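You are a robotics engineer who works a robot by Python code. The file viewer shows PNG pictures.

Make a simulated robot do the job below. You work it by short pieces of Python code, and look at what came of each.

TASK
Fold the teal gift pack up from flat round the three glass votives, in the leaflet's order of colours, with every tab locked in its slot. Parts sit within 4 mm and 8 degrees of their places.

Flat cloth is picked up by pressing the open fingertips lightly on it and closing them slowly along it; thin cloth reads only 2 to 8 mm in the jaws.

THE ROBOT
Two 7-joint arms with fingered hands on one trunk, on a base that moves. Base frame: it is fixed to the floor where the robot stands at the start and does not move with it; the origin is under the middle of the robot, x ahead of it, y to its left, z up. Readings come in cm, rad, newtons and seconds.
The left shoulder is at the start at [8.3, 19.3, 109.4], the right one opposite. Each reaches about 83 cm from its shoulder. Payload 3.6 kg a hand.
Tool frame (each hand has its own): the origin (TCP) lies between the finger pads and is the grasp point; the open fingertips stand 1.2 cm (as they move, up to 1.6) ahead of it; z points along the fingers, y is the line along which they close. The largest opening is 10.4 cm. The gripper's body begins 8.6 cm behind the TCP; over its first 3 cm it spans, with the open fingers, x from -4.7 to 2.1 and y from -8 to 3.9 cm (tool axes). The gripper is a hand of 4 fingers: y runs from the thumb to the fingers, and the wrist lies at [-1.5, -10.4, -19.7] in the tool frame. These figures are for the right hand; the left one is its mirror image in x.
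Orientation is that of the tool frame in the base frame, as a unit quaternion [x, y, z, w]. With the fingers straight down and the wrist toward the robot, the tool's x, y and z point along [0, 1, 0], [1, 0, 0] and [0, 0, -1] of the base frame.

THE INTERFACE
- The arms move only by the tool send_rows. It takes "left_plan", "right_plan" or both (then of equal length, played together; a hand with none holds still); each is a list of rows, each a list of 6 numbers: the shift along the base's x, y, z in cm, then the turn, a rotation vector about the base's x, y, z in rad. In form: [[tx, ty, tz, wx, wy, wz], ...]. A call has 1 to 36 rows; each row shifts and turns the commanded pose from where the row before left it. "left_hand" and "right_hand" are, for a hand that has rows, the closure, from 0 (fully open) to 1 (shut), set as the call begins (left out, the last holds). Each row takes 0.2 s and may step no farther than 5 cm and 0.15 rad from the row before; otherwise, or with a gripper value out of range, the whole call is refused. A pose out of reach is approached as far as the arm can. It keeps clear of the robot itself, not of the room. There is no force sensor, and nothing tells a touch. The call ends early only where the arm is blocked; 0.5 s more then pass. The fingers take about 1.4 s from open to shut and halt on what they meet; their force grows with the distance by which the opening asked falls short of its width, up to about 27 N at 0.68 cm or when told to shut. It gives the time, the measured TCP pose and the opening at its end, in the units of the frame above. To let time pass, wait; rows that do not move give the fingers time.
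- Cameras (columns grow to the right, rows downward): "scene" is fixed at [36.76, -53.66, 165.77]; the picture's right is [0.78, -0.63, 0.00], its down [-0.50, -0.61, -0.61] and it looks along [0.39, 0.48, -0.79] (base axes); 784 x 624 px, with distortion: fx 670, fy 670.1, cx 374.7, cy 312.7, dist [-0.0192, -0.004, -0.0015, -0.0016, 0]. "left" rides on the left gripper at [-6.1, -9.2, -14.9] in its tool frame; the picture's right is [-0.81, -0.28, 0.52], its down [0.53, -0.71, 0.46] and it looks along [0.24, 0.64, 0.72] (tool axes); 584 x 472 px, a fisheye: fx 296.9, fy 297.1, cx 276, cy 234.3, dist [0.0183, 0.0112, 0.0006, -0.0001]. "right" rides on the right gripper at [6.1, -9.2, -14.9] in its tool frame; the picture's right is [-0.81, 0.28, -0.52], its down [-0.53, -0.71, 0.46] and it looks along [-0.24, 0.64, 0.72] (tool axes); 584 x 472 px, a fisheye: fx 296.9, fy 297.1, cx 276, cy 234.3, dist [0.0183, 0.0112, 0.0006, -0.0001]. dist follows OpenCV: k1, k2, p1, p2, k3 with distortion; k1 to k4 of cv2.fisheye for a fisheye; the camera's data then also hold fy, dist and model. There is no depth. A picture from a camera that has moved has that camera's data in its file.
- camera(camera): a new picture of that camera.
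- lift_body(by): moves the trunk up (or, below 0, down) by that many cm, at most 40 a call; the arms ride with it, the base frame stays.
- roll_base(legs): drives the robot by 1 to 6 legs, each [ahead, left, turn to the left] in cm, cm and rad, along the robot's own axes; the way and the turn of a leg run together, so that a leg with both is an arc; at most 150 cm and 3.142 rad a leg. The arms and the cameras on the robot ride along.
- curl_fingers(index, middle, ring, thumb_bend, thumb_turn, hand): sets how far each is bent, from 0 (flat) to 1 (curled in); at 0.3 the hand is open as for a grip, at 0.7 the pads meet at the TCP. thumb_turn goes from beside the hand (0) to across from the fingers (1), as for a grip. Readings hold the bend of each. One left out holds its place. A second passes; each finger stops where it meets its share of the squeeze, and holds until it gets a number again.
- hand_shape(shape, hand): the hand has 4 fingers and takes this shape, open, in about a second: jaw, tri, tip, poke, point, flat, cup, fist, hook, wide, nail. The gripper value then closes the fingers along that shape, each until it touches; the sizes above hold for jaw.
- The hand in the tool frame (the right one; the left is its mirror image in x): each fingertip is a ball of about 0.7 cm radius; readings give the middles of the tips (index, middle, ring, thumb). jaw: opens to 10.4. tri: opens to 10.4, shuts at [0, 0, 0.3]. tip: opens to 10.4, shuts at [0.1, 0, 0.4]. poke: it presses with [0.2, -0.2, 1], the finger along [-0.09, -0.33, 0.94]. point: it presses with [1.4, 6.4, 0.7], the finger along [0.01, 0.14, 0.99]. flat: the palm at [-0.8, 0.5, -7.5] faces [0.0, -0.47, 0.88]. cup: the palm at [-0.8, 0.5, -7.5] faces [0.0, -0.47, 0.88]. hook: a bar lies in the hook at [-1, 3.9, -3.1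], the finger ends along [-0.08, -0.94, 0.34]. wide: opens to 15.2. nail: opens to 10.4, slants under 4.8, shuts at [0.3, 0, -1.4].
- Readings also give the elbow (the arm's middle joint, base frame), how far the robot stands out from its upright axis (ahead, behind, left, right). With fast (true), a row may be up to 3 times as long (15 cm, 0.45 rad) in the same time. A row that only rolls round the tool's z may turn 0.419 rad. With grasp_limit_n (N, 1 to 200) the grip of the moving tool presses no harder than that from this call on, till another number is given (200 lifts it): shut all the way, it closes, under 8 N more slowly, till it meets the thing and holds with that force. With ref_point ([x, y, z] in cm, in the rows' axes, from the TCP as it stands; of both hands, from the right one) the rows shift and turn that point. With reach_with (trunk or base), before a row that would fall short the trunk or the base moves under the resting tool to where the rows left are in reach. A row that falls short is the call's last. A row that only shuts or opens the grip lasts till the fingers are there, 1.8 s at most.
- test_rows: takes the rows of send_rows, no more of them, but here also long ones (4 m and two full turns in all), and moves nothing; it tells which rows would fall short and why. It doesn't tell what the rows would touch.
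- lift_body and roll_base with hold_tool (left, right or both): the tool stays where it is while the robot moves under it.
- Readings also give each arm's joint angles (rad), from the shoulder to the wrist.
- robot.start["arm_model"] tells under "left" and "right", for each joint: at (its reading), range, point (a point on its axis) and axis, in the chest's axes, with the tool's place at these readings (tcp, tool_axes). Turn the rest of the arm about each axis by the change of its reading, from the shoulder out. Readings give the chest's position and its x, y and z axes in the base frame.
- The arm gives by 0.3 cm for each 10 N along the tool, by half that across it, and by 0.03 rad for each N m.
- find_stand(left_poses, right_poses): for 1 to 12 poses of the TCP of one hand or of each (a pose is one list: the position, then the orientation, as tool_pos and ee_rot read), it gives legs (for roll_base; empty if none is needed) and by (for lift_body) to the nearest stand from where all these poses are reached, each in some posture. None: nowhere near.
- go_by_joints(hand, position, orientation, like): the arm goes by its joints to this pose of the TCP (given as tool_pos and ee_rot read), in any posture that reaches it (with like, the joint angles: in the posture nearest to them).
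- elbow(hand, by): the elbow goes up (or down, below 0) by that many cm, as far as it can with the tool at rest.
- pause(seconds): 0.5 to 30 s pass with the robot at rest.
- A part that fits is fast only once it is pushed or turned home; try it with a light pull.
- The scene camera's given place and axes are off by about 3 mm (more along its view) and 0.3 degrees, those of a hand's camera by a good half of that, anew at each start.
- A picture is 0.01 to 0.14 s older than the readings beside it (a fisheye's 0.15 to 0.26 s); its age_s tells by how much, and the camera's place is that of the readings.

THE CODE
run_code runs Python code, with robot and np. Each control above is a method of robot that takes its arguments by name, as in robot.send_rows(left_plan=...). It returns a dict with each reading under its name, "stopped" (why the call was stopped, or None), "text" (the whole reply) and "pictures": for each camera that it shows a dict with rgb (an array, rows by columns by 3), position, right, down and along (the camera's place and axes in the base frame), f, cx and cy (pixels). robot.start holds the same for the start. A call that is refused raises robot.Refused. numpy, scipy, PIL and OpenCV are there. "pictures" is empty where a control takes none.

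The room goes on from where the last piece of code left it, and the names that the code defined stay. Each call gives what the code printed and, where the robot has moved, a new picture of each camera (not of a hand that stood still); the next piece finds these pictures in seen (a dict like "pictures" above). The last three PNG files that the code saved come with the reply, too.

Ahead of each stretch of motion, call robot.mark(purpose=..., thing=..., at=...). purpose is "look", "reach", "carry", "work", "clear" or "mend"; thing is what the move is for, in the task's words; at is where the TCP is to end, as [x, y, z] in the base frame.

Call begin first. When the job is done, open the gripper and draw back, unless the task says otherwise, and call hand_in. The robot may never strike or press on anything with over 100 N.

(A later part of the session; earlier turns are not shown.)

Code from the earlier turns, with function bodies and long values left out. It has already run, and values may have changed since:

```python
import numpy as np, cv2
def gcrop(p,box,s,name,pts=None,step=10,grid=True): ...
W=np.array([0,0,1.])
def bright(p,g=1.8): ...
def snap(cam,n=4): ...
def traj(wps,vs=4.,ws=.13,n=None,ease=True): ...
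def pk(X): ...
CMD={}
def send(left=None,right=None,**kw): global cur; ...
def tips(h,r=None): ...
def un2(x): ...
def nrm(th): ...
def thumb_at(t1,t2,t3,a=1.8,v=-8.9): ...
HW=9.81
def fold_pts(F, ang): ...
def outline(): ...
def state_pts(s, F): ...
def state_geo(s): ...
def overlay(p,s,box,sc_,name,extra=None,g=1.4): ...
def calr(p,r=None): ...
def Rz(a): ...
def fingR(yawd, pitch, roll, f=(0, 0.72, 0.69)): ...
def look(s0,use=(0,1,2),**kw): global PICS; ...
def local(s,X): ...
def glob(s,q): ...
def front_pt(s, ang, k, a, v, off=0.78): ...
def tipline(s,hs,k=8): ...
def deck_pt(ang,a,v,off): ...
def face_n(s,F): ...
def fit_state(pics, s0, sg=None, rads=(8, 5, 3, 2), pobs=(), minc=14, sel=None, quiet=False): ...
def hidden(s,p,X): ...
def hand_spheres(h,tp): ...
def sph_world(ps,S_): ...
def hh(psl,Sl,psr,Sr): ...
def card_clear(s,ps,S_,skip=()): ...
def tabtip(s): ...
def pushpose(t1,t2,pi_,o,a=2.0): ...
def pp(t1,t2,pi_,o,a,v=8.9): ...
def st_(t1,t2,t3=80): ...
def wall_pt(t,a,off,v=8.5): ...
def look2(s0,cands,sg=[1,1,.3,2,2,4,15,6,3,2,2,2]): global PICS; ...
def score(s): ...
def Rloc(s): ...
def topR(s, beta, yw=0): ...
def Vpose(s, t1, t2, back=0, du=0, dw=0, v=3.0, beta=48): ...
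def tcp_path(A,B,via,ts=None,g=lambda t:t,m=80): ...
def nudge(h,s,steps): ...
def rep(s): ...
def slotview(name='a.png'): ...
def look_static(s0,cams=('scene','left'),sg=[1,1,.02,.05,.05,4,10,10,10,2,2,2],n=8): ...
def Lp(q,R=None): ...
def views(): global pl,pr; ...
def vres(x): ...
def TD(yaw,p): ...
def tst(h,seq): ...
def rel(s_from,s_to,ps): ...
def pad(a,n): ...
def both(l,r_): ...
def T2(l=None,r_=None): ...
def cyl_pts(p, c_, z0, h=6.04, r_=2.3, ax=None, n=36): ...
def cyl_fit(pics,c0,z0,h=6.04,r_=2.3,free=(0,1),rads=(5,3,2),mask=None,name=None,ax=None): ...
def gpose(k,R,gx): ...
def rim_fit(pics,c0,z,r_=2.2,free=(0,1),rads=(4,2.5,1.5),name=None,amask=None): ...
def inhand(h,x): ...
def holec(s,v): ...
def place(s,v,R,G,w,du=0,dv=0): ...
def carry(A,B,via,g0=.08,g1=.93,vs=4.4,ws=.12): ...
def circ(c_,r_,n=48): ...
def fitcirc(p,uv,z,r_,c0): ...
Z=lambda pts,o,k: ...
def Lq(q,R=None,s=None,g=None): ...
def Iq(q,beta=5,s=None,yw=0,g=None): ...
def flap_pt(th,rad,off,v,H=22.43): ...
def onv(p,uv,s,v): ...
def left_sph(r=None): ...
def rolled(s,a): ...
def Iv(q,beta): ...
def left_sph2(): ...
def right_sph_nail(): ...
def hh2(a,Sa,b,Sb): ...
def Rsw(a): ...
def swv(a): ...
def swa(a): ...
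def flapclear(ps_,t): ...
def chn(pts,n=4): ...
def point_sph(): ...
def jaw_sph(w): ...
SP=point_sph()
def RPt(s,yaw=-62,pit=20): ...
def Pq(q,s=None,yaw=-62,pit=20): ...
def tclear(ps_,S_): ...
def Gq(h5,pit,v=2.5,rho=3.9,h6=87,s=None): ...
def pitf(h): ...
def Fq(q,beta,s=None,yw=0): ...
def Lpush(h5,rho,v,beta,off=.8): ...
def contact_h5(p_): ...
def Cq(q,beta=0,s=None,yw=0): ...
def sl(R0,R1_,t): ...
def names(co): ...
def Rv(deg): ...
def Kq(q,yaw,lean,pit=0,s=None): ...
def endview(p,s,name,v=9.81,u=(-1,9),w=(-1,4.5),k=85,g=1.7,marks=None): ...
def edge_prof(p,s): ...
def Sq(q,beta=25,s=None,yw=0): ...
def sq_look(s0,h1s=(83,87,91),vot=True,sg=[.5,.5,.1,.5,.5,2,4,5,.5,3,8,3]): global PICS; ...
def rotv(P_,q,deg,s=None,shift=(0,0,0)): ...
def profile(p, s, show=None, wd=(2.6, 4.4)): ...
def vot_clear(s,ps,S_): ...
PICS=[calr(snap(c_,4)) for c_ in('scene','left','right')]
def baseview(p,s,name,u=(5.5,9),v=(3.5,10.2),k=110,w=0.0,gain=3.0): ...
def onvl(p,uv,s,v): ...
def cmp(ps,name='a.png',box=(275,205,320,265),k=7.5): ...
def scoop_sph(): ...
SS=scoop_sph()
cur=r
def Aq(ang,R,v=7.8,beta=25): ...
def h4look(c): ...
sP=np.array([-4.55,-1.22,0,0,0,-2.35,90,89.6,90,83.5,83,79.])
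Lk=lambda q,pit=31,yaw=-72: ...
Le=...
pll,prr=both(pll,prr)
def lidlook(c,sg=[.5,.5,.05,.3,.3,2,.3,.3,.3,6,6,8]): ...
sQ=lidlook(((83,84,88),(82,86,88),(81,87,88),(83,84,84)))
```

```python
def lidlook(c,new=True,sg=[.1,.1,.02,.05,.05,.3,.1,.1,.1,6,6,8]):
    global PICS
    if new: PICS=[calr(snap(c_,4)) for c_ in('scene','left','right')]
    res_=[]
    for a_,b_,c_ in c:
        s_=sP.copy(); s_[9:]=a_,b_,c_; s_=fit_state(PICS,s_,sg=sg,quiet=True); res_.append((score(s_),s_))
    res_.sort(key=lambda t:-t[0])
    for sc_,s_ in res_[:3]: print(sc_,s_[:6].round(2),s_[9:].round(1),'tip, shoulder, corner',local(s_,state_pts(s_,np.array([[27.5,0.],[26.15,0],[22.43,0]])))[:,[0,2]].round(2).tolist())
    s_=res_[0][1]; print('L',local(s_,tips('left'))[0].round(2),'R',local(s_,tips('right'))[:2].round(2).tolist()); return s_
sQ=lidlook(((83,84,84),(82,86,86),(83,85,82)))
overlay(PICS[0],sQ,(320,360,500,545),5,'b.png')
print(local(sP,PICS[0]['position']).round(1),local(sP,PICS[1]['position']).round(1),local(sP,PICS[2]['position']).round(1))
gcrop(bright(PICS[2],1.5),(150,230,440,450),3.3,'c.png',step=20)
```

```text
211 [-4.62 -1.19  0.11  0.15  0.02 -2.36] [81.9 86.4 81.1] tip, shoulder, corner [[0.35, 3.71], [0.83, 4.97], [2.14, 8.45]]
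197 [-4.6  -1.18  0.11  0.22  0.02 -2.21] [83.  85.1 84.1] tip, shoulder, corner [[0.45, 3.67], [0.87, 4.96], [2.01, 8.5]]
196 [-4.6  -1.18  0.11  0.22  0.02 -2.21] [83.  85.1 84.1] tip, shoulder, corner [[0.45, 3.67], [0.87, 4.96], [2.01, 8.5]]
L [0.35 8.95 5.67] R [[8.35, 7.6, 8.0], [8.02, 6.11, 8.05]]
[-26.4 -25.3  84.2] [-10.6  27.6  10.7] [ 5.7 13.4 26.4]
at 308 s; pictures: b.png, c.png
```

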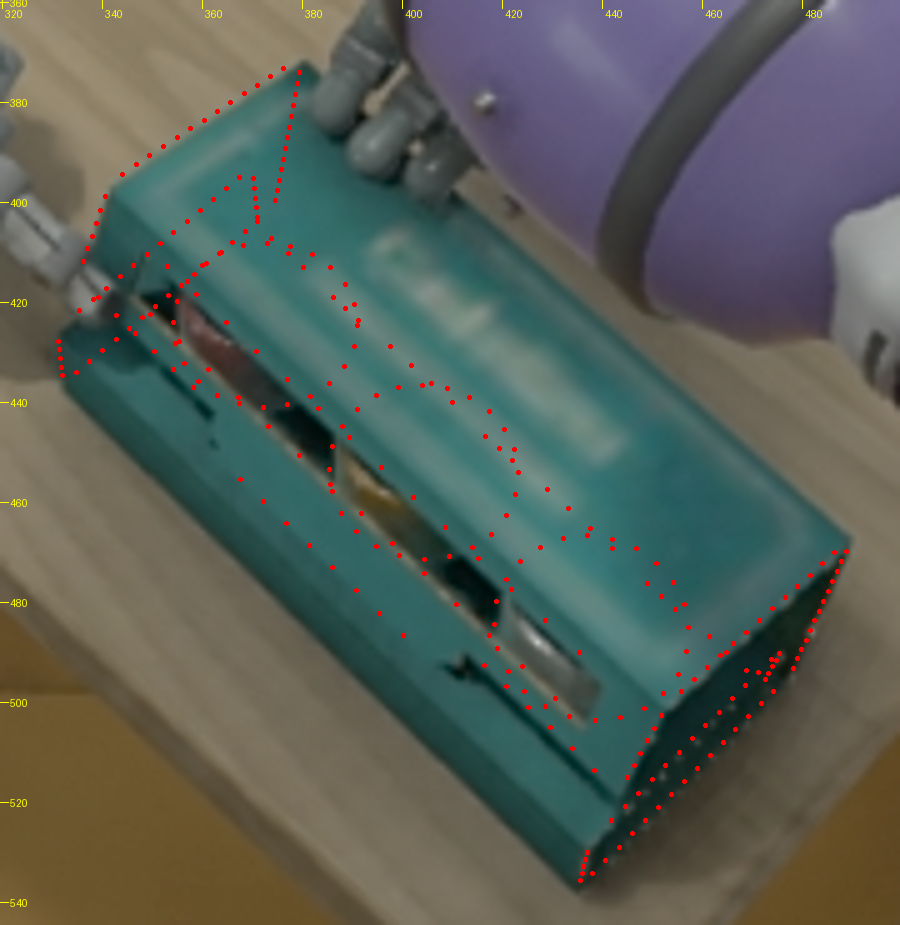

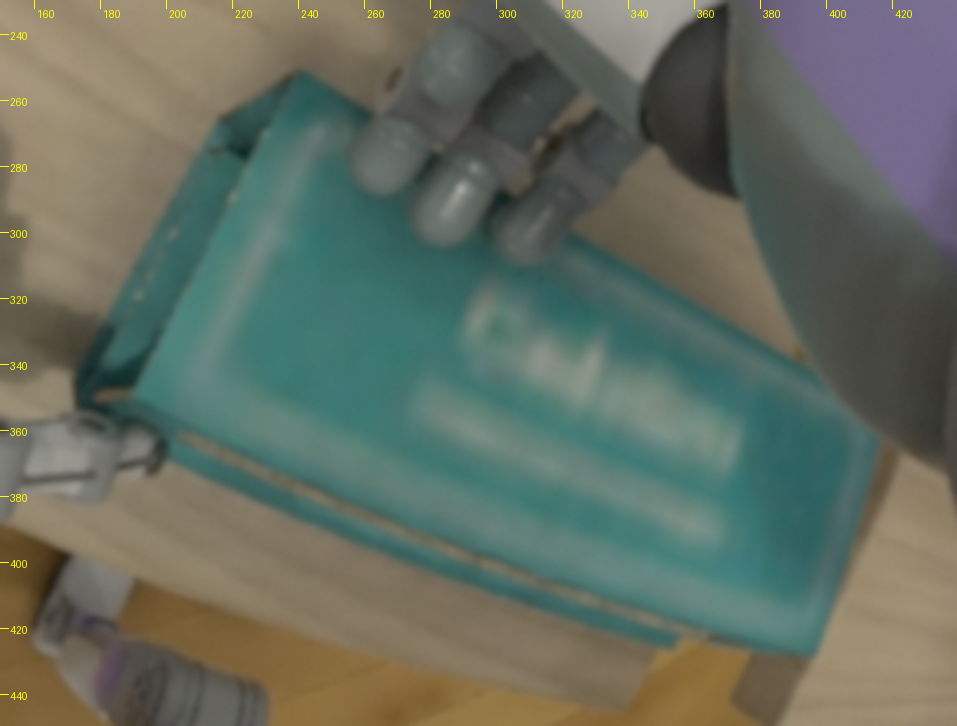

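```python
r=send(left=[CMD['left'],Lk((.55,9.05,5.66)),Lk((.7,9.05,5.62))])
sQ=lidlook(((83,85,87),(82,86,88),(82,87,86),(83,85,90)))
gcrop(bright(PICS[0],1.6),(325,410,455,540),7,'b.png',step=20)
gcrop(bright(PICS[1],1.6),(265,150,345,250),9,'c.png',step=20)
```

```text
left pk [-3.72 13.19  2.55] err [-0.15 -0.08  0.09] [ 0.    -0.004  0.004] q [ 0.62  1.23 -0.29  2.06  2.23 -0.8  -1.24] w 9.58
right pk [3.4  5.54 8.76] err [ 0.16 -0.13  0.12] [-0.     0.003 -0.005] q [ 2.27  0.12 -1.6   1.53 -1.66  1.53 -1.69] w 6.43
stopped None t 308.7
200 [-4.59 -1.23  0.05  0.05  0.01 -2.3 ] [83.  85.6 89. ] tip, shoulder, corner [[0.91, 3.48], [1.2, 4.8], [2.0, 8.43]]
199 [-4.59 -1.23  0.05  0.05  0.01 -2.29] [83.  85.5 89.2] tip, shoulder, corner [[0.91, 3.48], [1.2, 4.8], [1.99, 8.44]]
198 [-4.59 -1.23  0.05  0.04  0.01 -2.29] [83.  85.5 89.3] tip, shoulder, corner [[0.92, 3.48], [1.21, 4.8], [1.99, 8.44]]
L [0.6  8.97 5.8 ] R [[8.16, 7.61, 8.04], [7.96, 6.16, 8.08]]
at 309 s; pictures: scene, left, b.png, c.png
```

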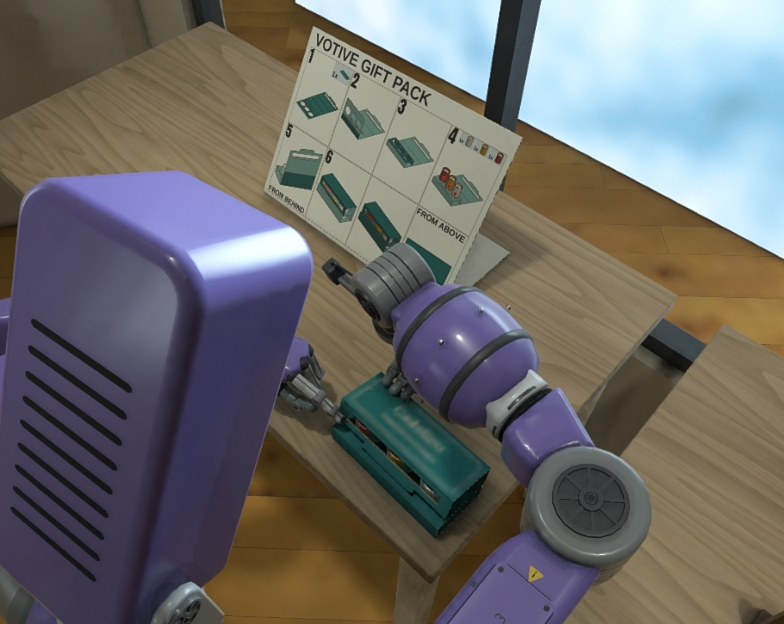

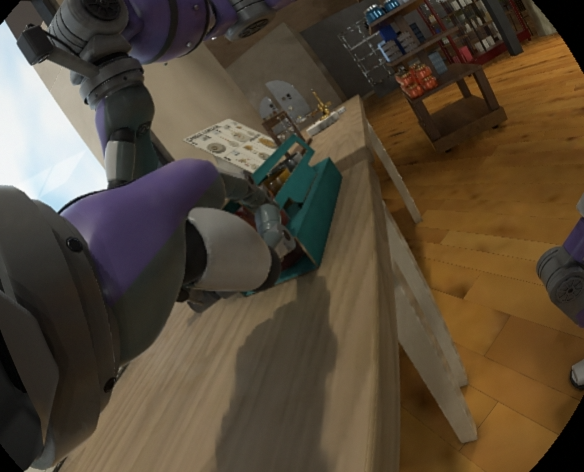

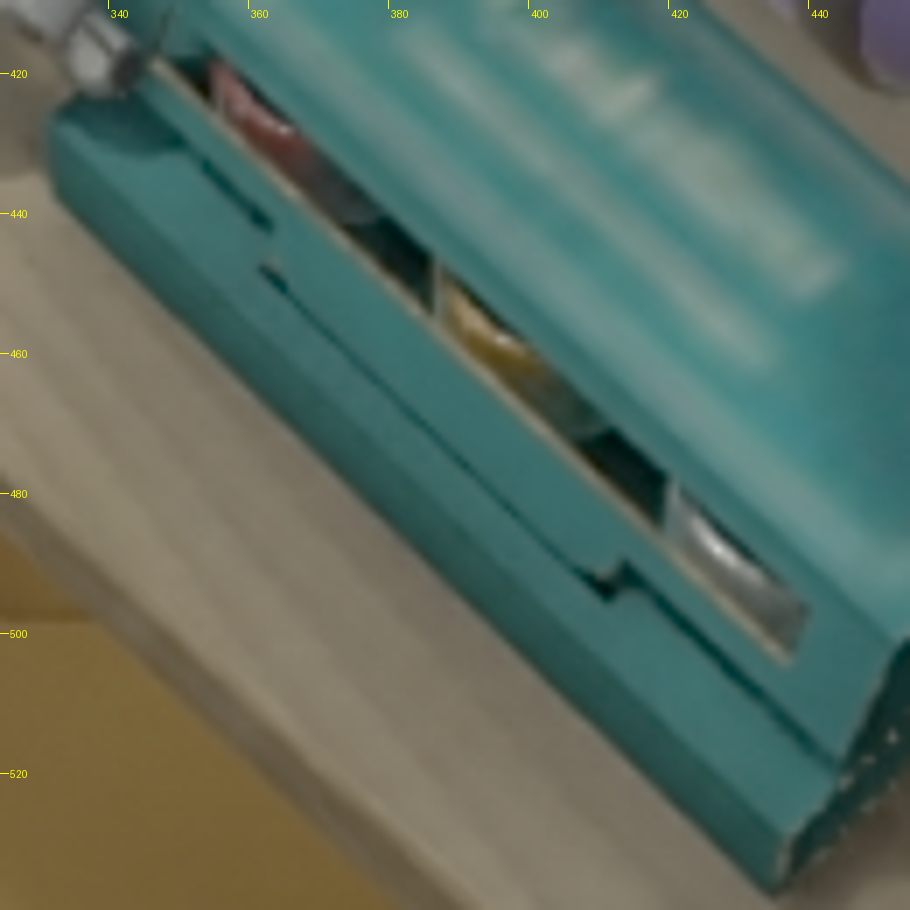

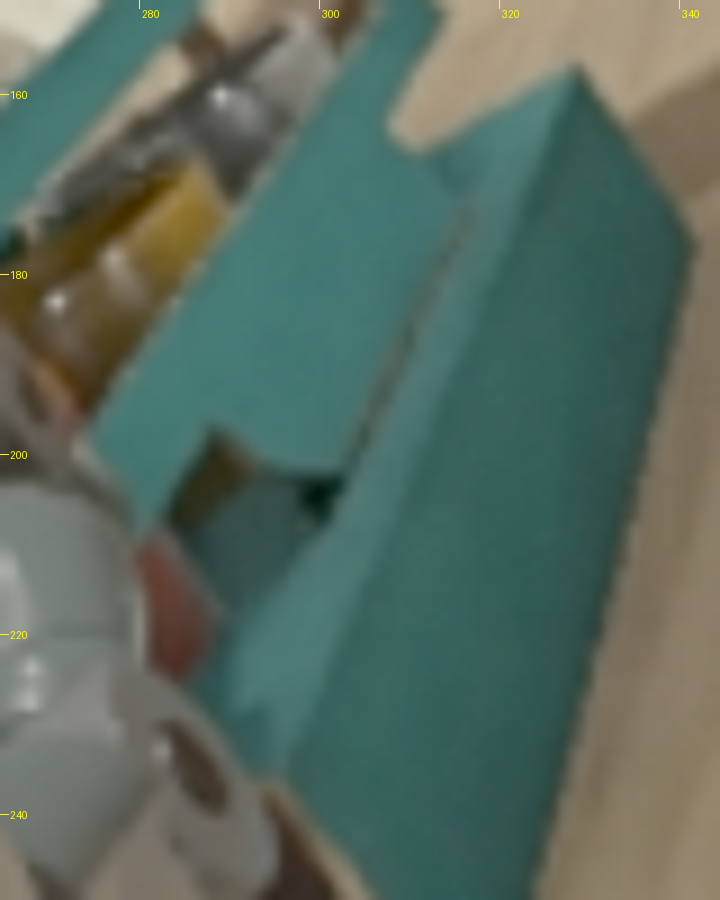

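```python
pll=nudge('left',sP,[(-.03,0,-.2),(-.06,0,-.42),(-.1,0,-.65)])
prr=[CMD['right'],Aq(91.6,7.98),Aq(91.7,7.88),Aq(91.9,7.78)]
r=send(left=pll,right=prr)
sQ=lidlook(((83,89,86),(84,88,86),(83,87,88),(83,85.5,89)))
gcrop(bright(PICS[0],1.6),(325,410,455,540),7,'b.png',step=20)
gcrop(bright(PICS[1],1.6),(265,150,345,250),9,'c.png',step=20)
```

```text
left pk [-3.83 13.18  1.73] err [-0.16 -0.09 -0.08] [ 0.    -0.004  0.004] q [ 0.62  1.23 -0.31  2.05  2.24 -0.79 -1.27] w 9.58
right pk [3.34 5.44 8.35] err [ 0.14 -0.22  0.02] [ 0.003  0.    -0.004] q [ 2.26  0.13 -1.6   1.54 -1.66  1.53 -1.68] w 6.42
stopped None t 309.8
187 [-4.6  -1.22  0.    0.32  0.02 -2.25] [83.1 90.4 82.9] tip, shoulder, corner [[0.7, 2.89], [1.01, 4.2], [1.89, 7.82]]
186 [-4.6  -1.22  0.    0.32  0.02 -2.25] [83.1 90.5 82.9] tip, shoulder, corner [[0.69, 2.89], [1.01, 4.2], [1.89, 7.82]]
185 [-4.6  -1.22  0.    0.32  0.02 -2.25] [83.1 90.5 82.8] tip, shoulder, corner [[0.69, 2.89], [1.01, 4.2], [1.89, 7.82]]
L [0.51 8.86 4.98] R [[8.2, 7.51, 7.78], [7.84, 6.0, 7.67]]
at 310 s; pictures: scene, left, b.png, c.png
```

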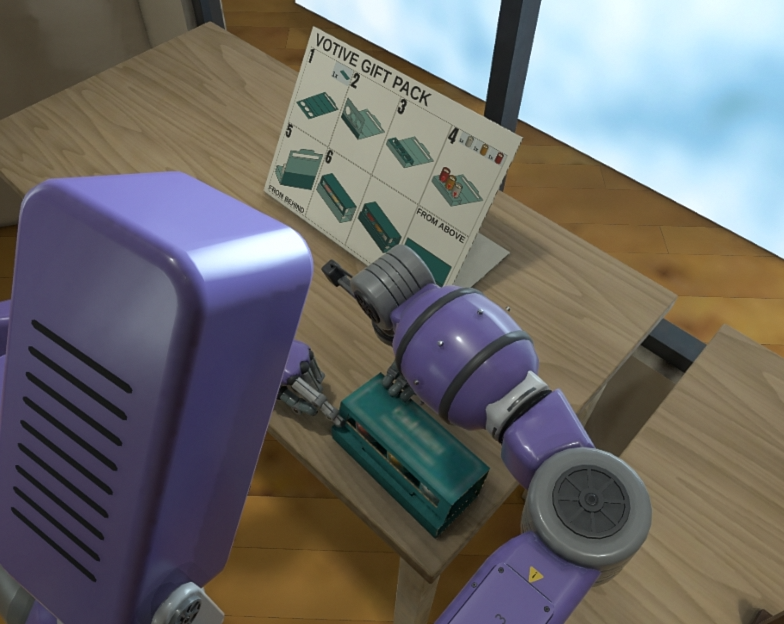

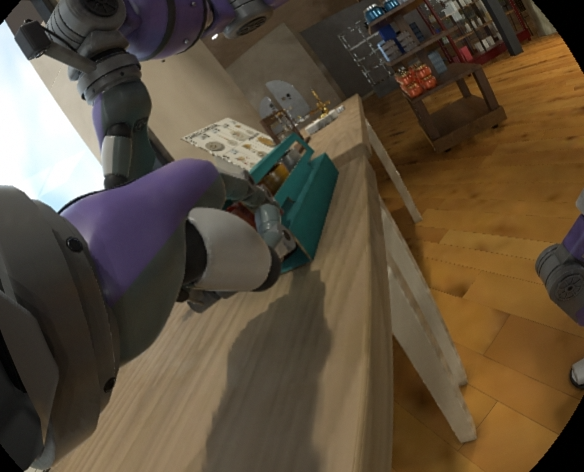

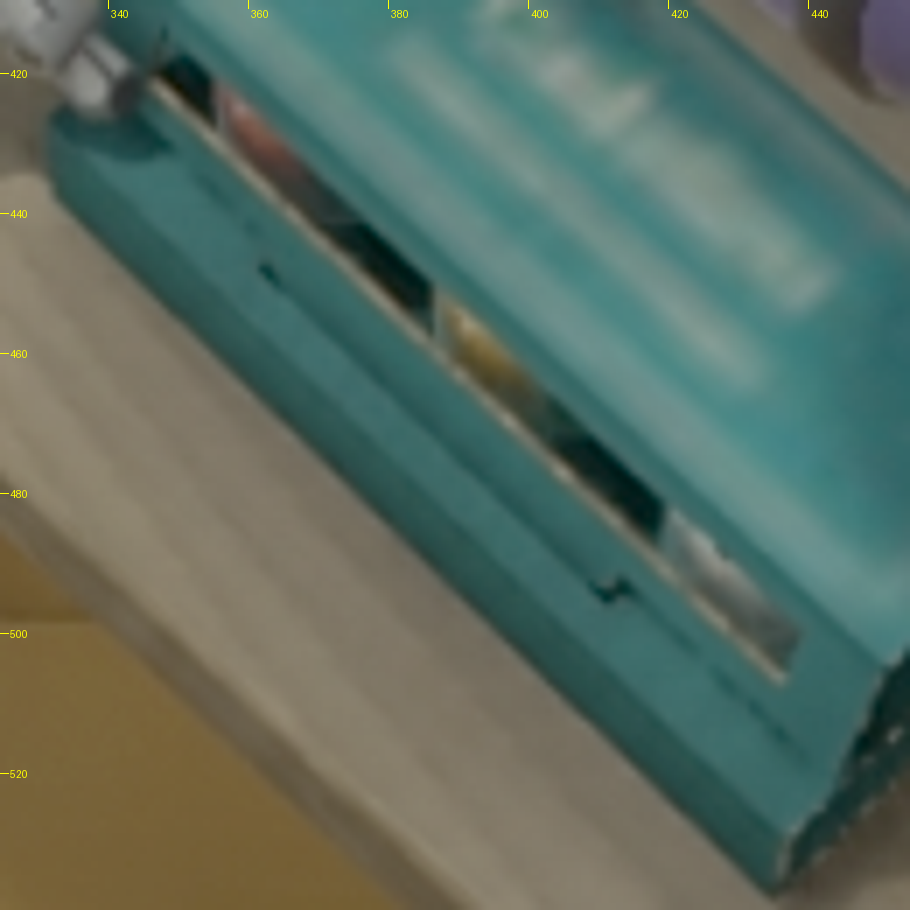

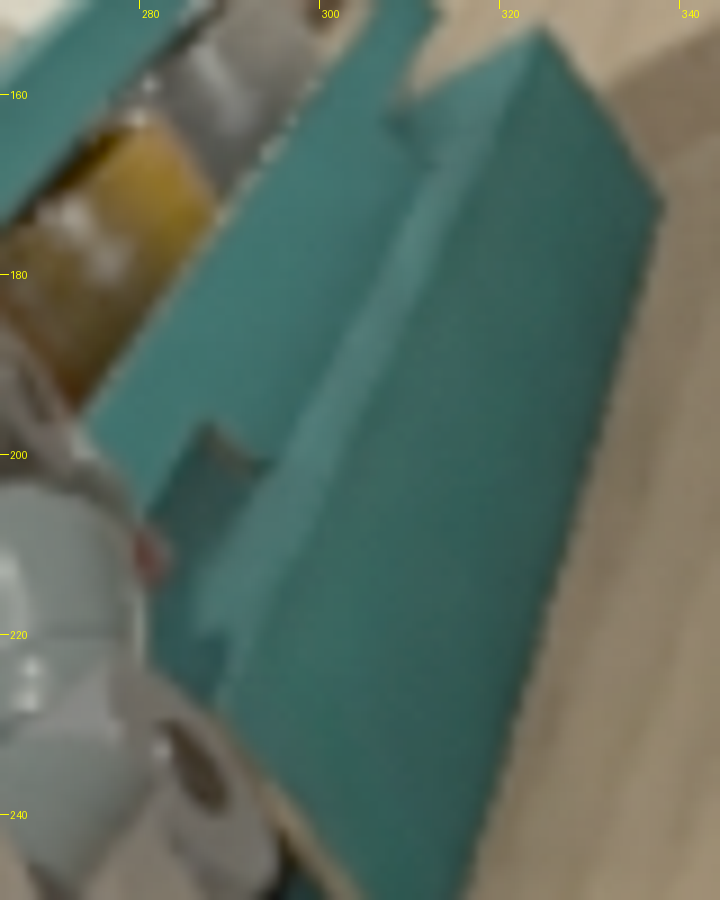

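```python
pll=nudge('left',sP,[(-.25,0,-.2),(-.45,0,-.42),(-.62,0,-.6),(-.75,0,-.68)])
Lf=[pll[-1],Lk((-.9,9.05,4.7)),Lk((-1.1,8.8,7.2)),Lk((-.2,8.4,9.1)),Lk((1.5,8.1,9.2))]
pll+=traj(Lf,vs=1.5,ws=.1)[1:]
prr=[CMD['right'],Aq(93.4,7.78),Aq(95,7.78),Aq(96.5,7.78),Aq(97.8,7.76)]
pll,prr=both(pll,prr)
s_=sP.copy(); s_[9:]=90,87,90
print(len(pll),[card_clear(s_,a,SP)[0] for a in pll],min(hh2(b,SS,a,SP)[0] for a,b in zip(pll,prr)))
T2(pll,prr)
r=send(left=pll,right=prr)
sQ=lidlook(((90,89,90),(89,87,90),(88,88,88),(90,85,92)),sg=[.3,.3,.02,.05,.05,1,.1,.1,.1,6,6,8])
endview(PICS[1],sQ,'a.png',u=(-2,9.5),w=(-1,9),k=75)
gcrop(bright(PICS[0],1.6),(325,370,495,540),5.3,'b.png',step=20)
```

```text
12 [-0.5, -0.3, -0.1, 0.0, 0.2, 0.9, 1.2, 1.3, 1.3, 1.3, 1.1, 1.2] 4.5
every row is in reach
left pk [-2.96 12.25  6.11] err [-0.15 -0.04  0.07] [ 0.    -0.002  0.004] q [ 0.74  1.25 -0.31  2.1   2.21 -0.81 -1.1 ] w 9.58
right pk [2.64 5.55 8.42] err [ 0.23 -0.15  0.17] [-0.     0.    -0.005] q [ 2.27  0.13 -1.6   1.57 -1.66  1.54 -1.65] w 6.42
stopped None t 312.4
170 [-4.64 -1.14  0.12  0.53  0.01 -2.53] [86.7 93.7 85.3] tip, shoulder, corner [[1.01, 1.94], [1.12, 3.29], [1.4, 7.0]]
170 [-4.65 -1.14  0.11  0.55  0.01 -2.6 ] [86.6 93.7 85. ] tip, shoulder, corner [[0.99, 1.96], [1.1, 3.3], [1.41, 7.01]]
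169 [-4.64 -1.14  0.12  0.53  0.01 -2.53] [86.7 93.7 85.3] tip, shoulder, corner [[1.01, 1.94], [1.11, 3.29], [1.4, 7.0]]
L [1.57 8.   9.19] R [[7.35, 7.76, 7.61], [7.19, 6.15, 7.56]]
at 312 s; pictures: scene, right, left, a.png, b.png
```

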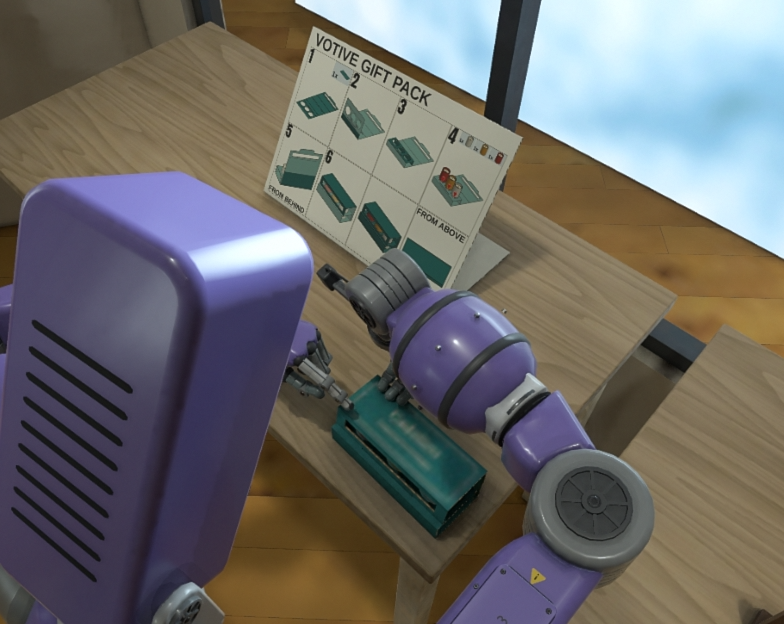

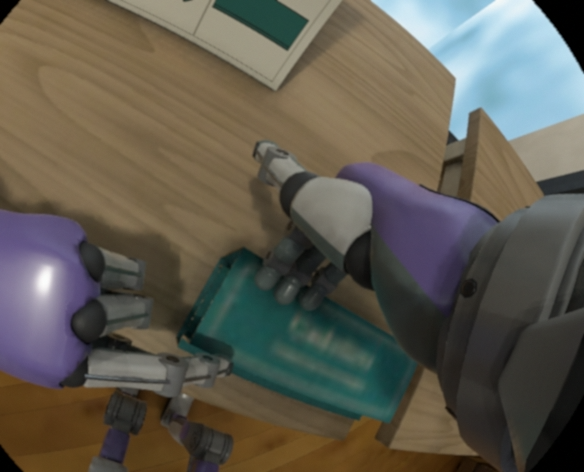

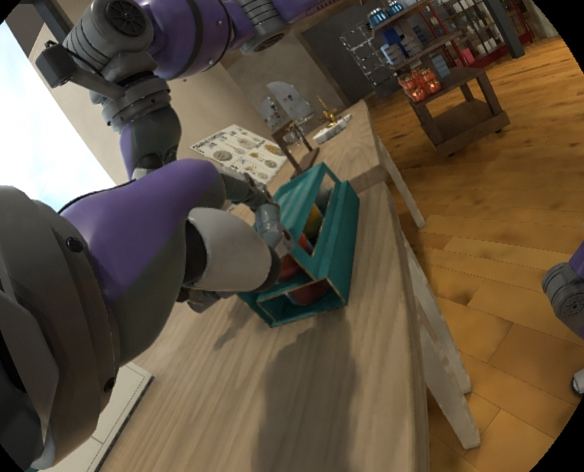

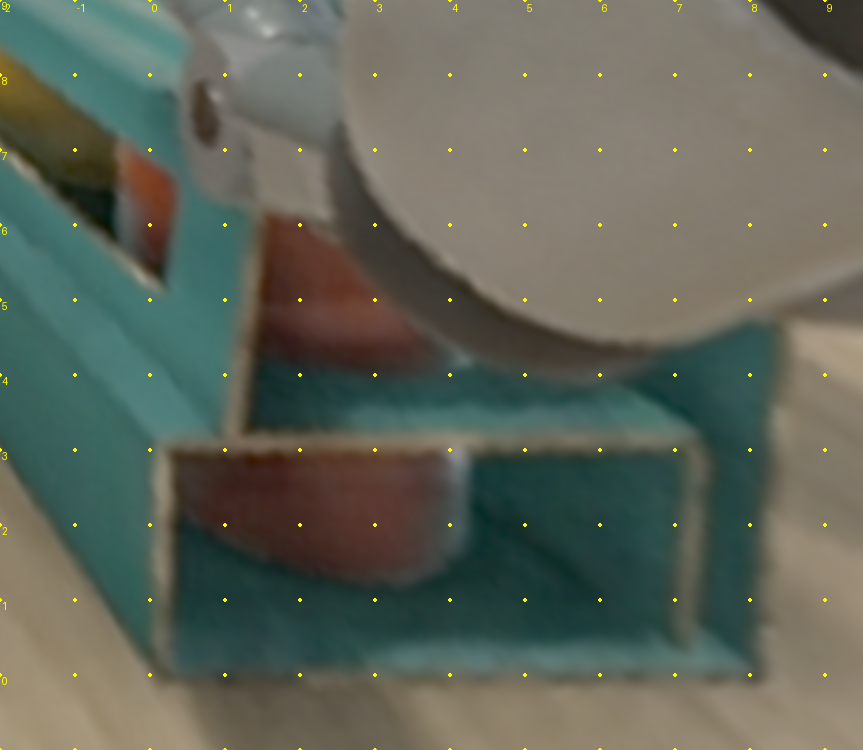

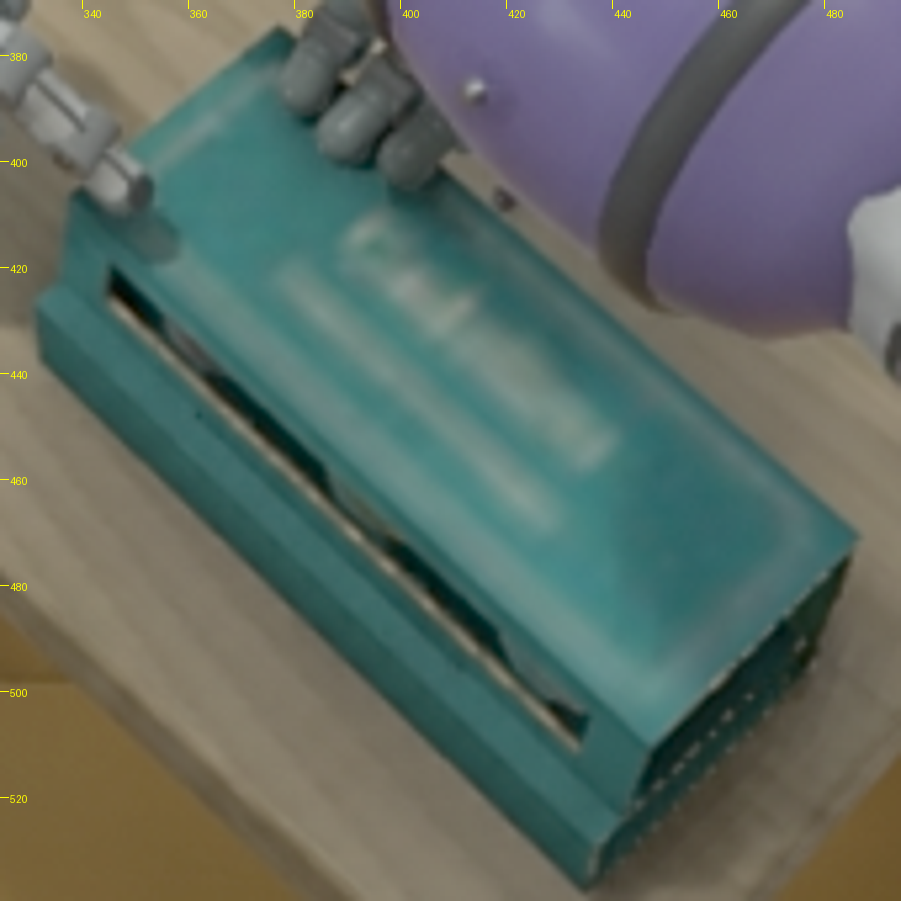

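```python
r=send(right=[CMD['right'],Aq(99,7.78),Aq(100.2,7.8),Aq(101.3,7.82)])
sQ=lidlook(((90,90,90),(88,92,88),(86.5,93.5,85)),sg=[.3,.3,.02,.05,.05,1,.1,.1,.1,6,6,8])
endview(PICS[1],sQ,'a.png',u=(-2,9.5),w=(-1,9),k=75)
```

```text
left pk [-2.95 12.27  6.11] err [-0.14 -0.02  0.07] [ 0.    -0.004  0.004] q [ 0.74  1.25 -0.31  2.1   2.21 -0.81 -1.1 ] w 9.58
right pk [2.24 5.51 8.45] err [ 0.31 -0.21  0.22] [ 0.003 -0.003 -0.004] q [ 2.27  0.14 -1.6   1.59 -1.66  1.54 -1.64] w 6.44
stopped None t 313.4
227 [-4.72 -1.23  0.04  0.19  0.   -2.44] [86.2 94.5 80.5] tip, shoulder, corner [[0.68, 1.96], [0.89, 3.29], [1.46, 6.96]]
226 [-4.72 -1.23  0.04  0.19  0.   -2.44] [86.2 94.5 80.5] tip, shoulder, corner [[0.68, 1.96], [0.89, 3.29], [1.46, 6.96]]
226 [-4.72 -1.23  0.04  0.19  0.   -2.44] [86.1 94.5 80.4] tip, shoulder, corner [[0.68, 1.96], [0.89, 3.29], [1.47, 6.96]]
L [1.66 8.05 9.32] R [[7.07, 7.64, 7.66], [6.88, 6.12, 7.71]]
at 313 s; pictures: scene, right, a.png
```

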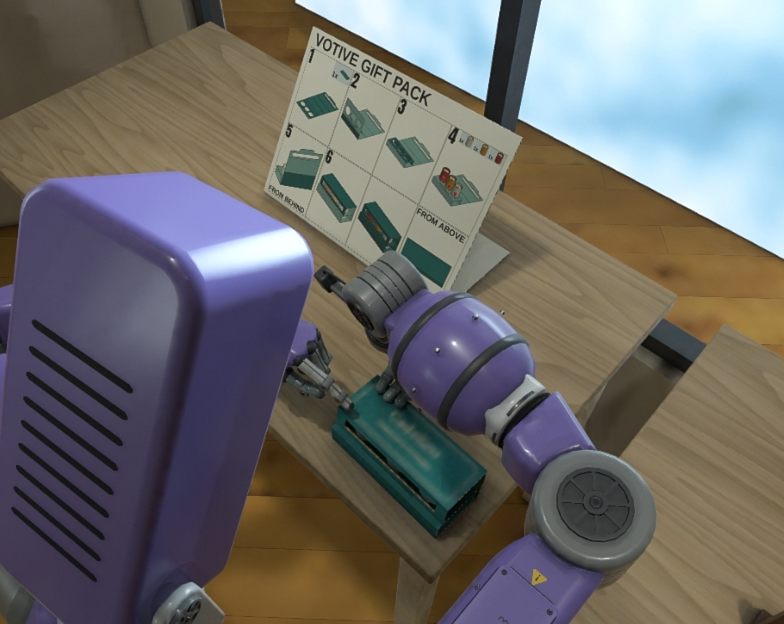

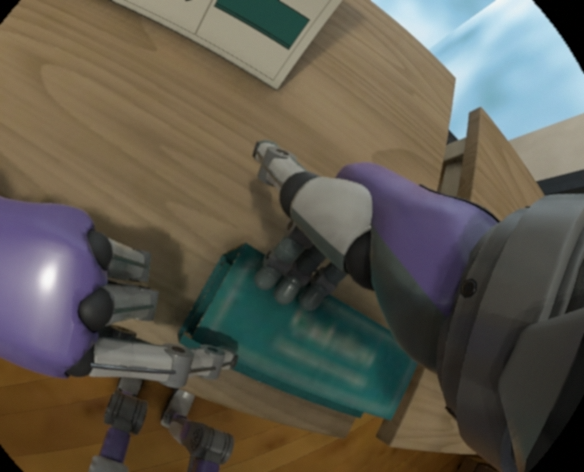

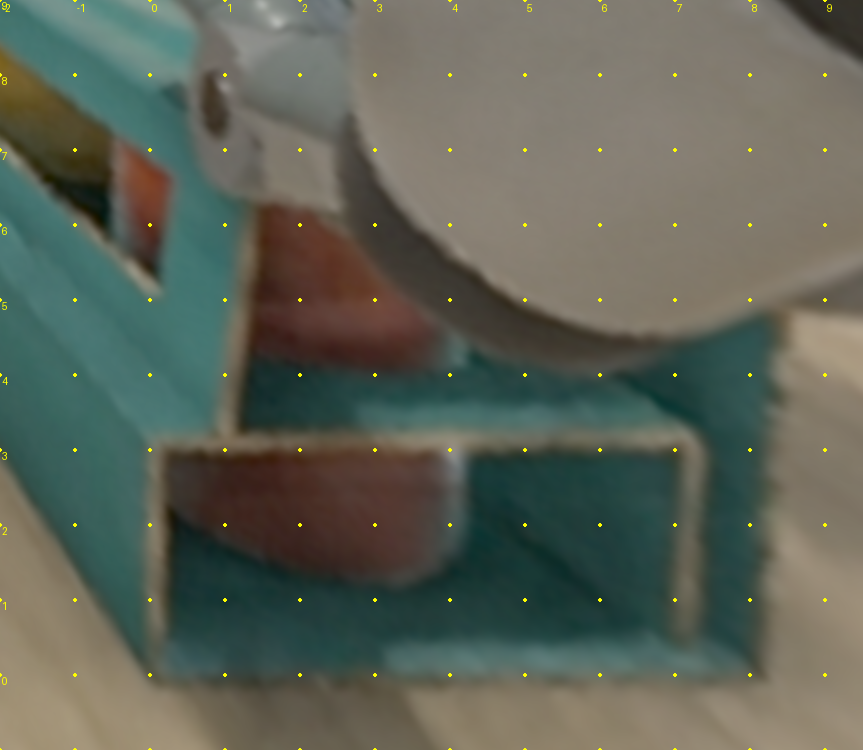

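```python
sP=np.array([-4.7,-1.2,0,0,0,-2.45,90,89.6,90,86.3,94.2,83])
def lid_clear(s,ps,S_):
    X,rr=sph_world(ps,S_); out=[]
    for a_,b_ in [(-10.48,-3.21),(8.18,15.24),(15.24,22.43),(22.43,26.15)]:
        Q=state_pts(s,np.array([[a_+1e-4,0],[b_-1e-4,0],[a_+1e-4,1]])); e1=(Q[1]-Q[0])/(b_-a_); e2=Q[2]-Q[0]; nn=np.cross(e1,e2); Y=X-Q[0]+.05*W
        out.append(round(float((np.sqrt(np.maximum(np.maximum(-(Y@e1),Y@e1-(b_-a_)),0)**2+np.maximum(np.abs(Y@e2)-HW,0)**2+(Y@nn)**2)-.1-rr).min()),2))
    return out
for yaw_ in (-72,-80,-88):
    for pit in (40,45,50):
        P_=Pq((2.5,9.15,5.15),yaw=yaw_,pit=pit); tc=tclear(P_,SP)
        print(yaw_,pit,lid_clear(sP,P_,SP),'vot',vot_clear(sP,P_,SP),'table',tc.min().round(1),tc.argmin(),'hh',hh2(CMD['right'],SS,P_,SP)[0],end=' '); T2(traj([CMD['left'],Pq((2.4,11.8,7),yaw=yaw_,pit=pit),P_]),None)
print(cur['left_elbow'],pk(np.array(cur['left_elbow'])).round(1))
```

```text
-72 40 [1.27, 5.19, -0.34, -0.08] vot 0.3 table 1.5 36 hh 3.6 every row is in reach
-72 45 [1.28, 5.2, -0.19, -0.05] vot 0.4 table 0.6 36 hh 3.7 every row is in reach
-72 50 [1.28, 5.2, -0.05, -0.01] vot 0.4 table -0.2 0 hh 3.7 every row is in reach
-80 40 [1.27, 4.81, -0.31, 0.07] vot 0.3 table 1.5 36 hh 3.6 every row is in reach
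-80 45 [1.28, 4.78, -0.16, 0.11] vot 0.4 table 0.6 36 hh 3.6 every row is in reach
-80 50 [1.28, 4.72, -0.02, 0.14] vot 0.4 table -0.2 0 hh 3.7 every row is in reach
-88 40 [1.27, 4.03, -0.3, 0.21] vot 0.4 table 1.5 36 hh 3.6 every row is in reach
-88 45 [1.28, 4.0, -0.15, 0.24] vot 0.4 table 0.6 36 hh 3.6 every row is in reach
-88 50 [1.28, 3.94, -0.0, 0.26] vot 0.4 table -0.2 0 hh 3.6 every row is in reach
[27.78, 16.01, 99.24] [-31.9  45.1  17.2]
at 313 s; pictures: scene
```

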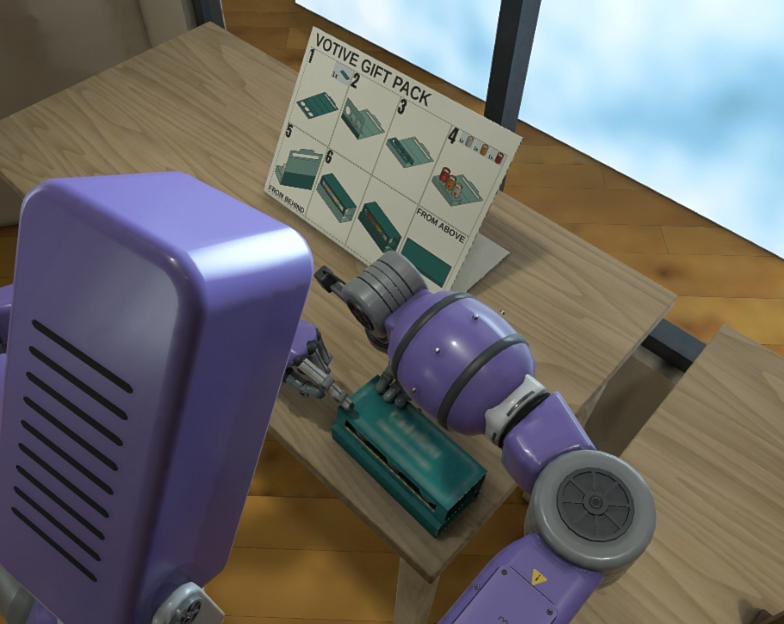

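```python
Lu=lambda q: Pq(q,yaw=-80,pit=42)
Lg=[CMD['left'],Pq((1.9,10.4,9.0),yaw=-75,pit=35),Lu((2.4,12.0,7.0)),Lu((2.55,11.5,5.2)),Lu((2.55,10.3,4.9)),Lu((2.55,9.3,4.85))]
pll=traj(Lg,vs=1.3,ws=.07)
prr=[CMD['right']]*(len(pll)-3)+[Aq(101.3,7.65),Aq(101.4,7.5),Aq(101.5,7.35)]
print(len(pll),[min(lid_clear(sP,a,SP)) for a in pll],min(tclear(a,SP).min() for a in pll).round(1))
robot.mark(purpose='mend',thing='lid of the gift pack',at=Lg[-1][0].round(1).tolist())
r=send(left=pll,right=prr)
print(local(sP,tips('left'))[0].round(2),local(sP,tips('right')).round(2),cur['right_bend'])
pE=calr(snap('left',5)); endview(pE,sP,'a.png',u=(-2,9.5),w=(-1,9),k=75)
```

```text
11 [1.55, 1.56, 1.47, 1.36, 1.28, 1.29, 1.29, 1.27, 0.64, 0.34, 0.07] 0.9
left pk [-0.97 12.67  0.68] err [ 0.01 -0.06 -0.06] [-0.001 -0.002 -0.003] q [ 0.78  0.98 -0.36  1.74  2.34 -1.11 -1.48] w 9.58
right pk [2.14 5.55 8.31] err [ 0.29 -0.17  0.55] [ 0.004 -0.004 -0.003] q [ 2.26  0.14 -1.6   1.6  -1.67  1.53 -1.64] w 6.52
stopped None t 315.9
[2.67 9.18 4.93] [[ 6.88  7.63  7.77]
 [ 6.61  6.07  7.73]
 [ 7.21  4.25  8.01]
 [13.09 12.04 10.33]] [0.71, 0.71, 0.7, 0.75, 0.11]
at 316 s; pictures: scene, left, a.png
```

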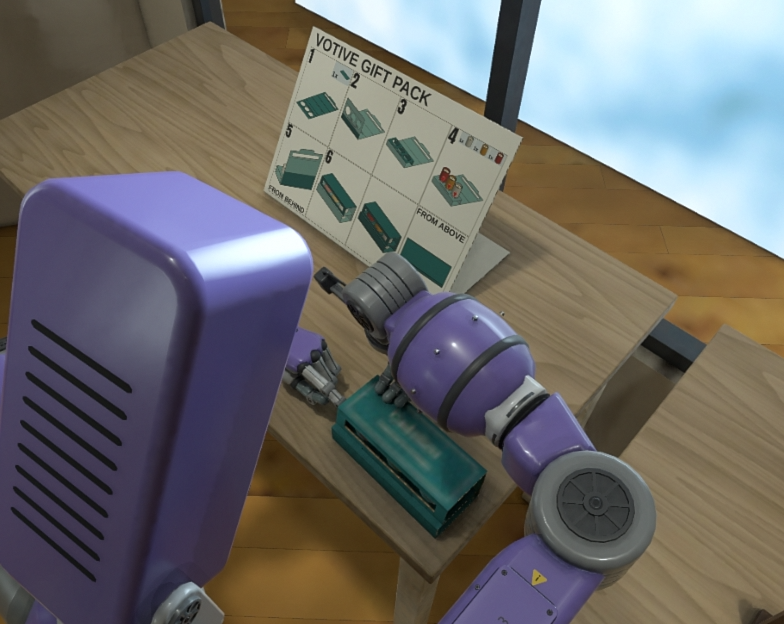

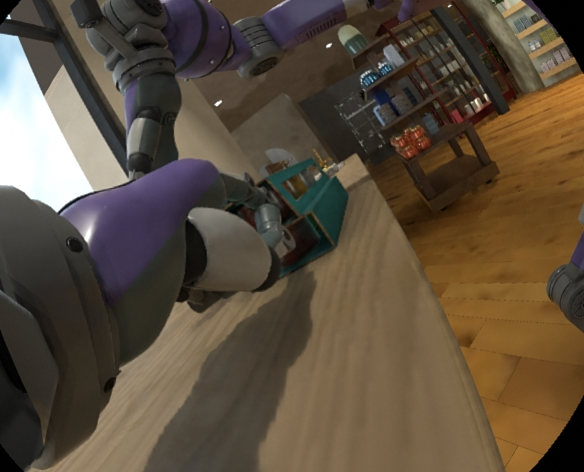

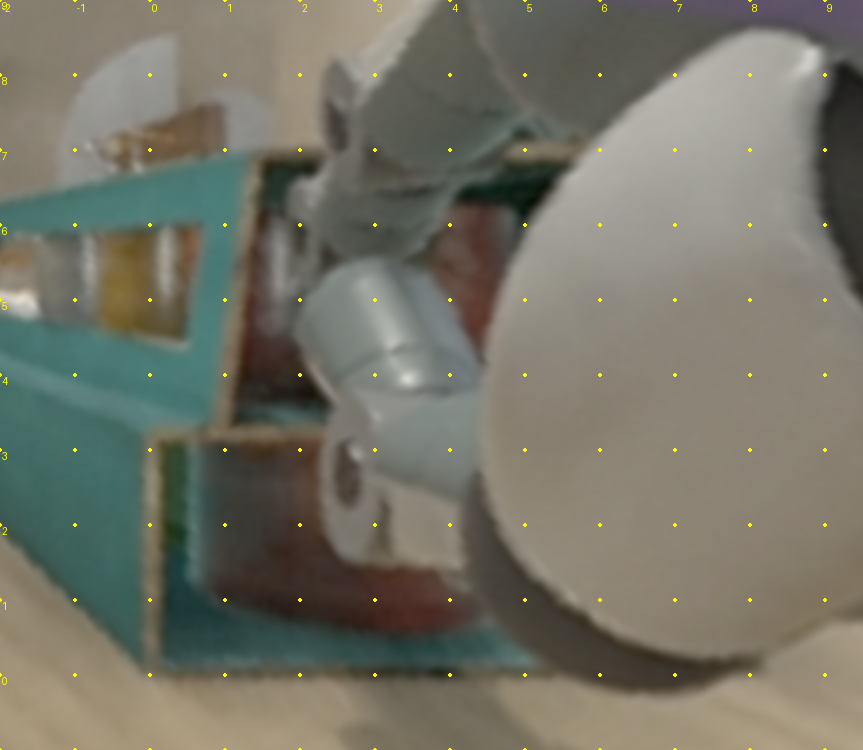

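```python
r=send(left=nudge('left',sP,[(0,0,.2),(0,0,.4),(0,0,.6),(0,0,.8)]))
print(local(sP,tips('left'))[0].round(2),cur['left_fingertips'][0],local(sP,tips('right'))[:2].round(2))
pE=calr(snap('left',5)); endview(pE,sP,'a.png',u=(-2,9.5),w=(-1,9),k=75)
```

```text
left pk [-0.95 12.79  1.48] err [ 0.03  0.06 -0.06] [-0.001 -0.003 -0.   ] q [ 0.78  0.99 -0.35  1.76  2.34 -1.1  -1.46] w 9.58
right pk [2.22 5.44 8.18] err [ 0.37 -0.28  0.42] [ 0.003 -0.003 -0.003] q [ 2.26  0.14 -1.61  1.6  -1.67  1.53 -1.64] w 6.53
stopped None t 317.2
[2.55 9.41 5.53] [-1.39, 6.09, 0.04] [[6.83 7.53 7.74]
 [6.64 5.96 7.76]]
at 317 s; pictures: scene, left, a.png
```

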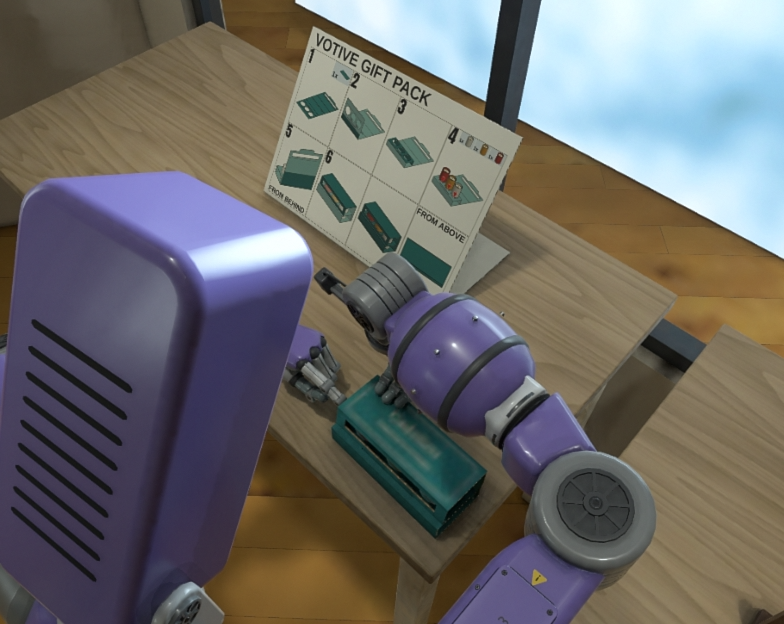

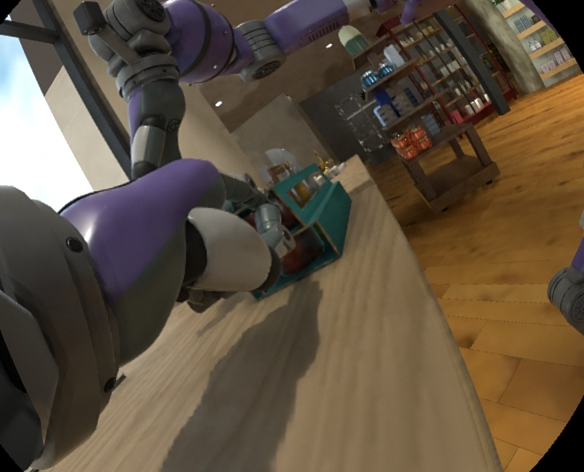

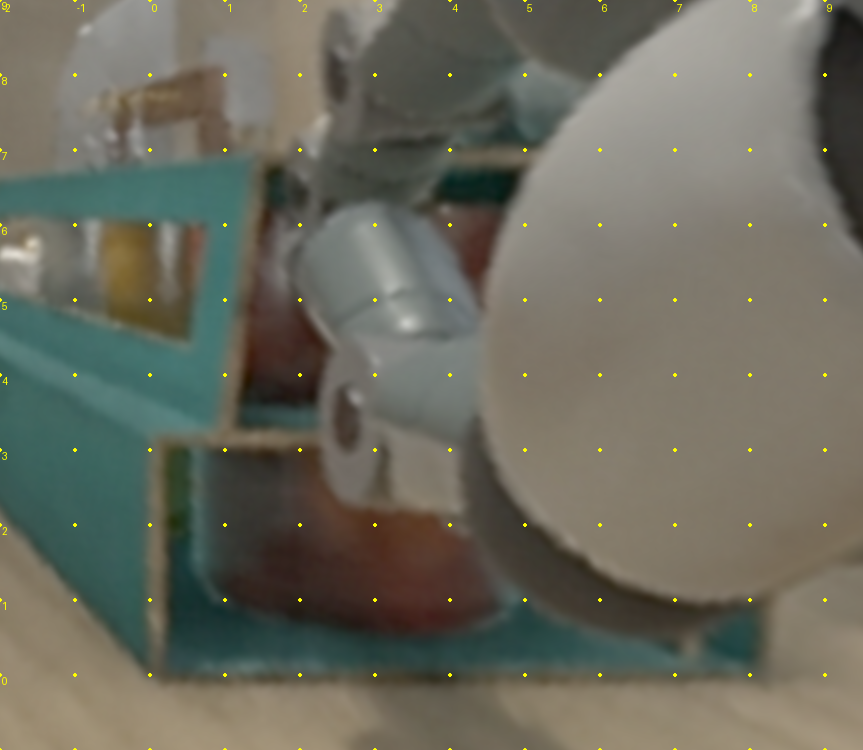

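```python
r=send(left=nudge('left',sP,[(0,-.05,.23),(0,-.1,.46),(0,-.15,.7)]))
print(local(sP,tips('left'))[0].round(2),cur['left_fingertips'][0],cur['left_bend'],local(sP,tips('right'))[:2].round(2))
pE=calr(snap('left',5)); endview(pE,sP,'a.png',u=(-2,9.5),w=(-1,9),k=75)
```

```text
left pk [-1.12 12.54  2.25] err [-0.13 -0.03  0.01] [ 0.004 -0.004 -0.004] q [ 0.78  1.   -0.34  1.78  2.34 -1.1  -1.44] w 9.58
right pk [2.1  5.39 8.35] err [ 0.25 -0.34  0.59] [ 0.001 -0.001 -0.005] q [ 2.26  0.14 -1.61  1.6  -1.67  1.53 -1.64] w 6.61
stopped None t 318.3
[2.25 9.17 6.25] [-1.51, 6.04, 0.03] [0.3, 1.0, 1.0, 1.0, 0.87] [[6.59 7.48 8.12]
 [6.41 5.86 7.98]]
at 318 s; pictures: scene, left, a.png
```

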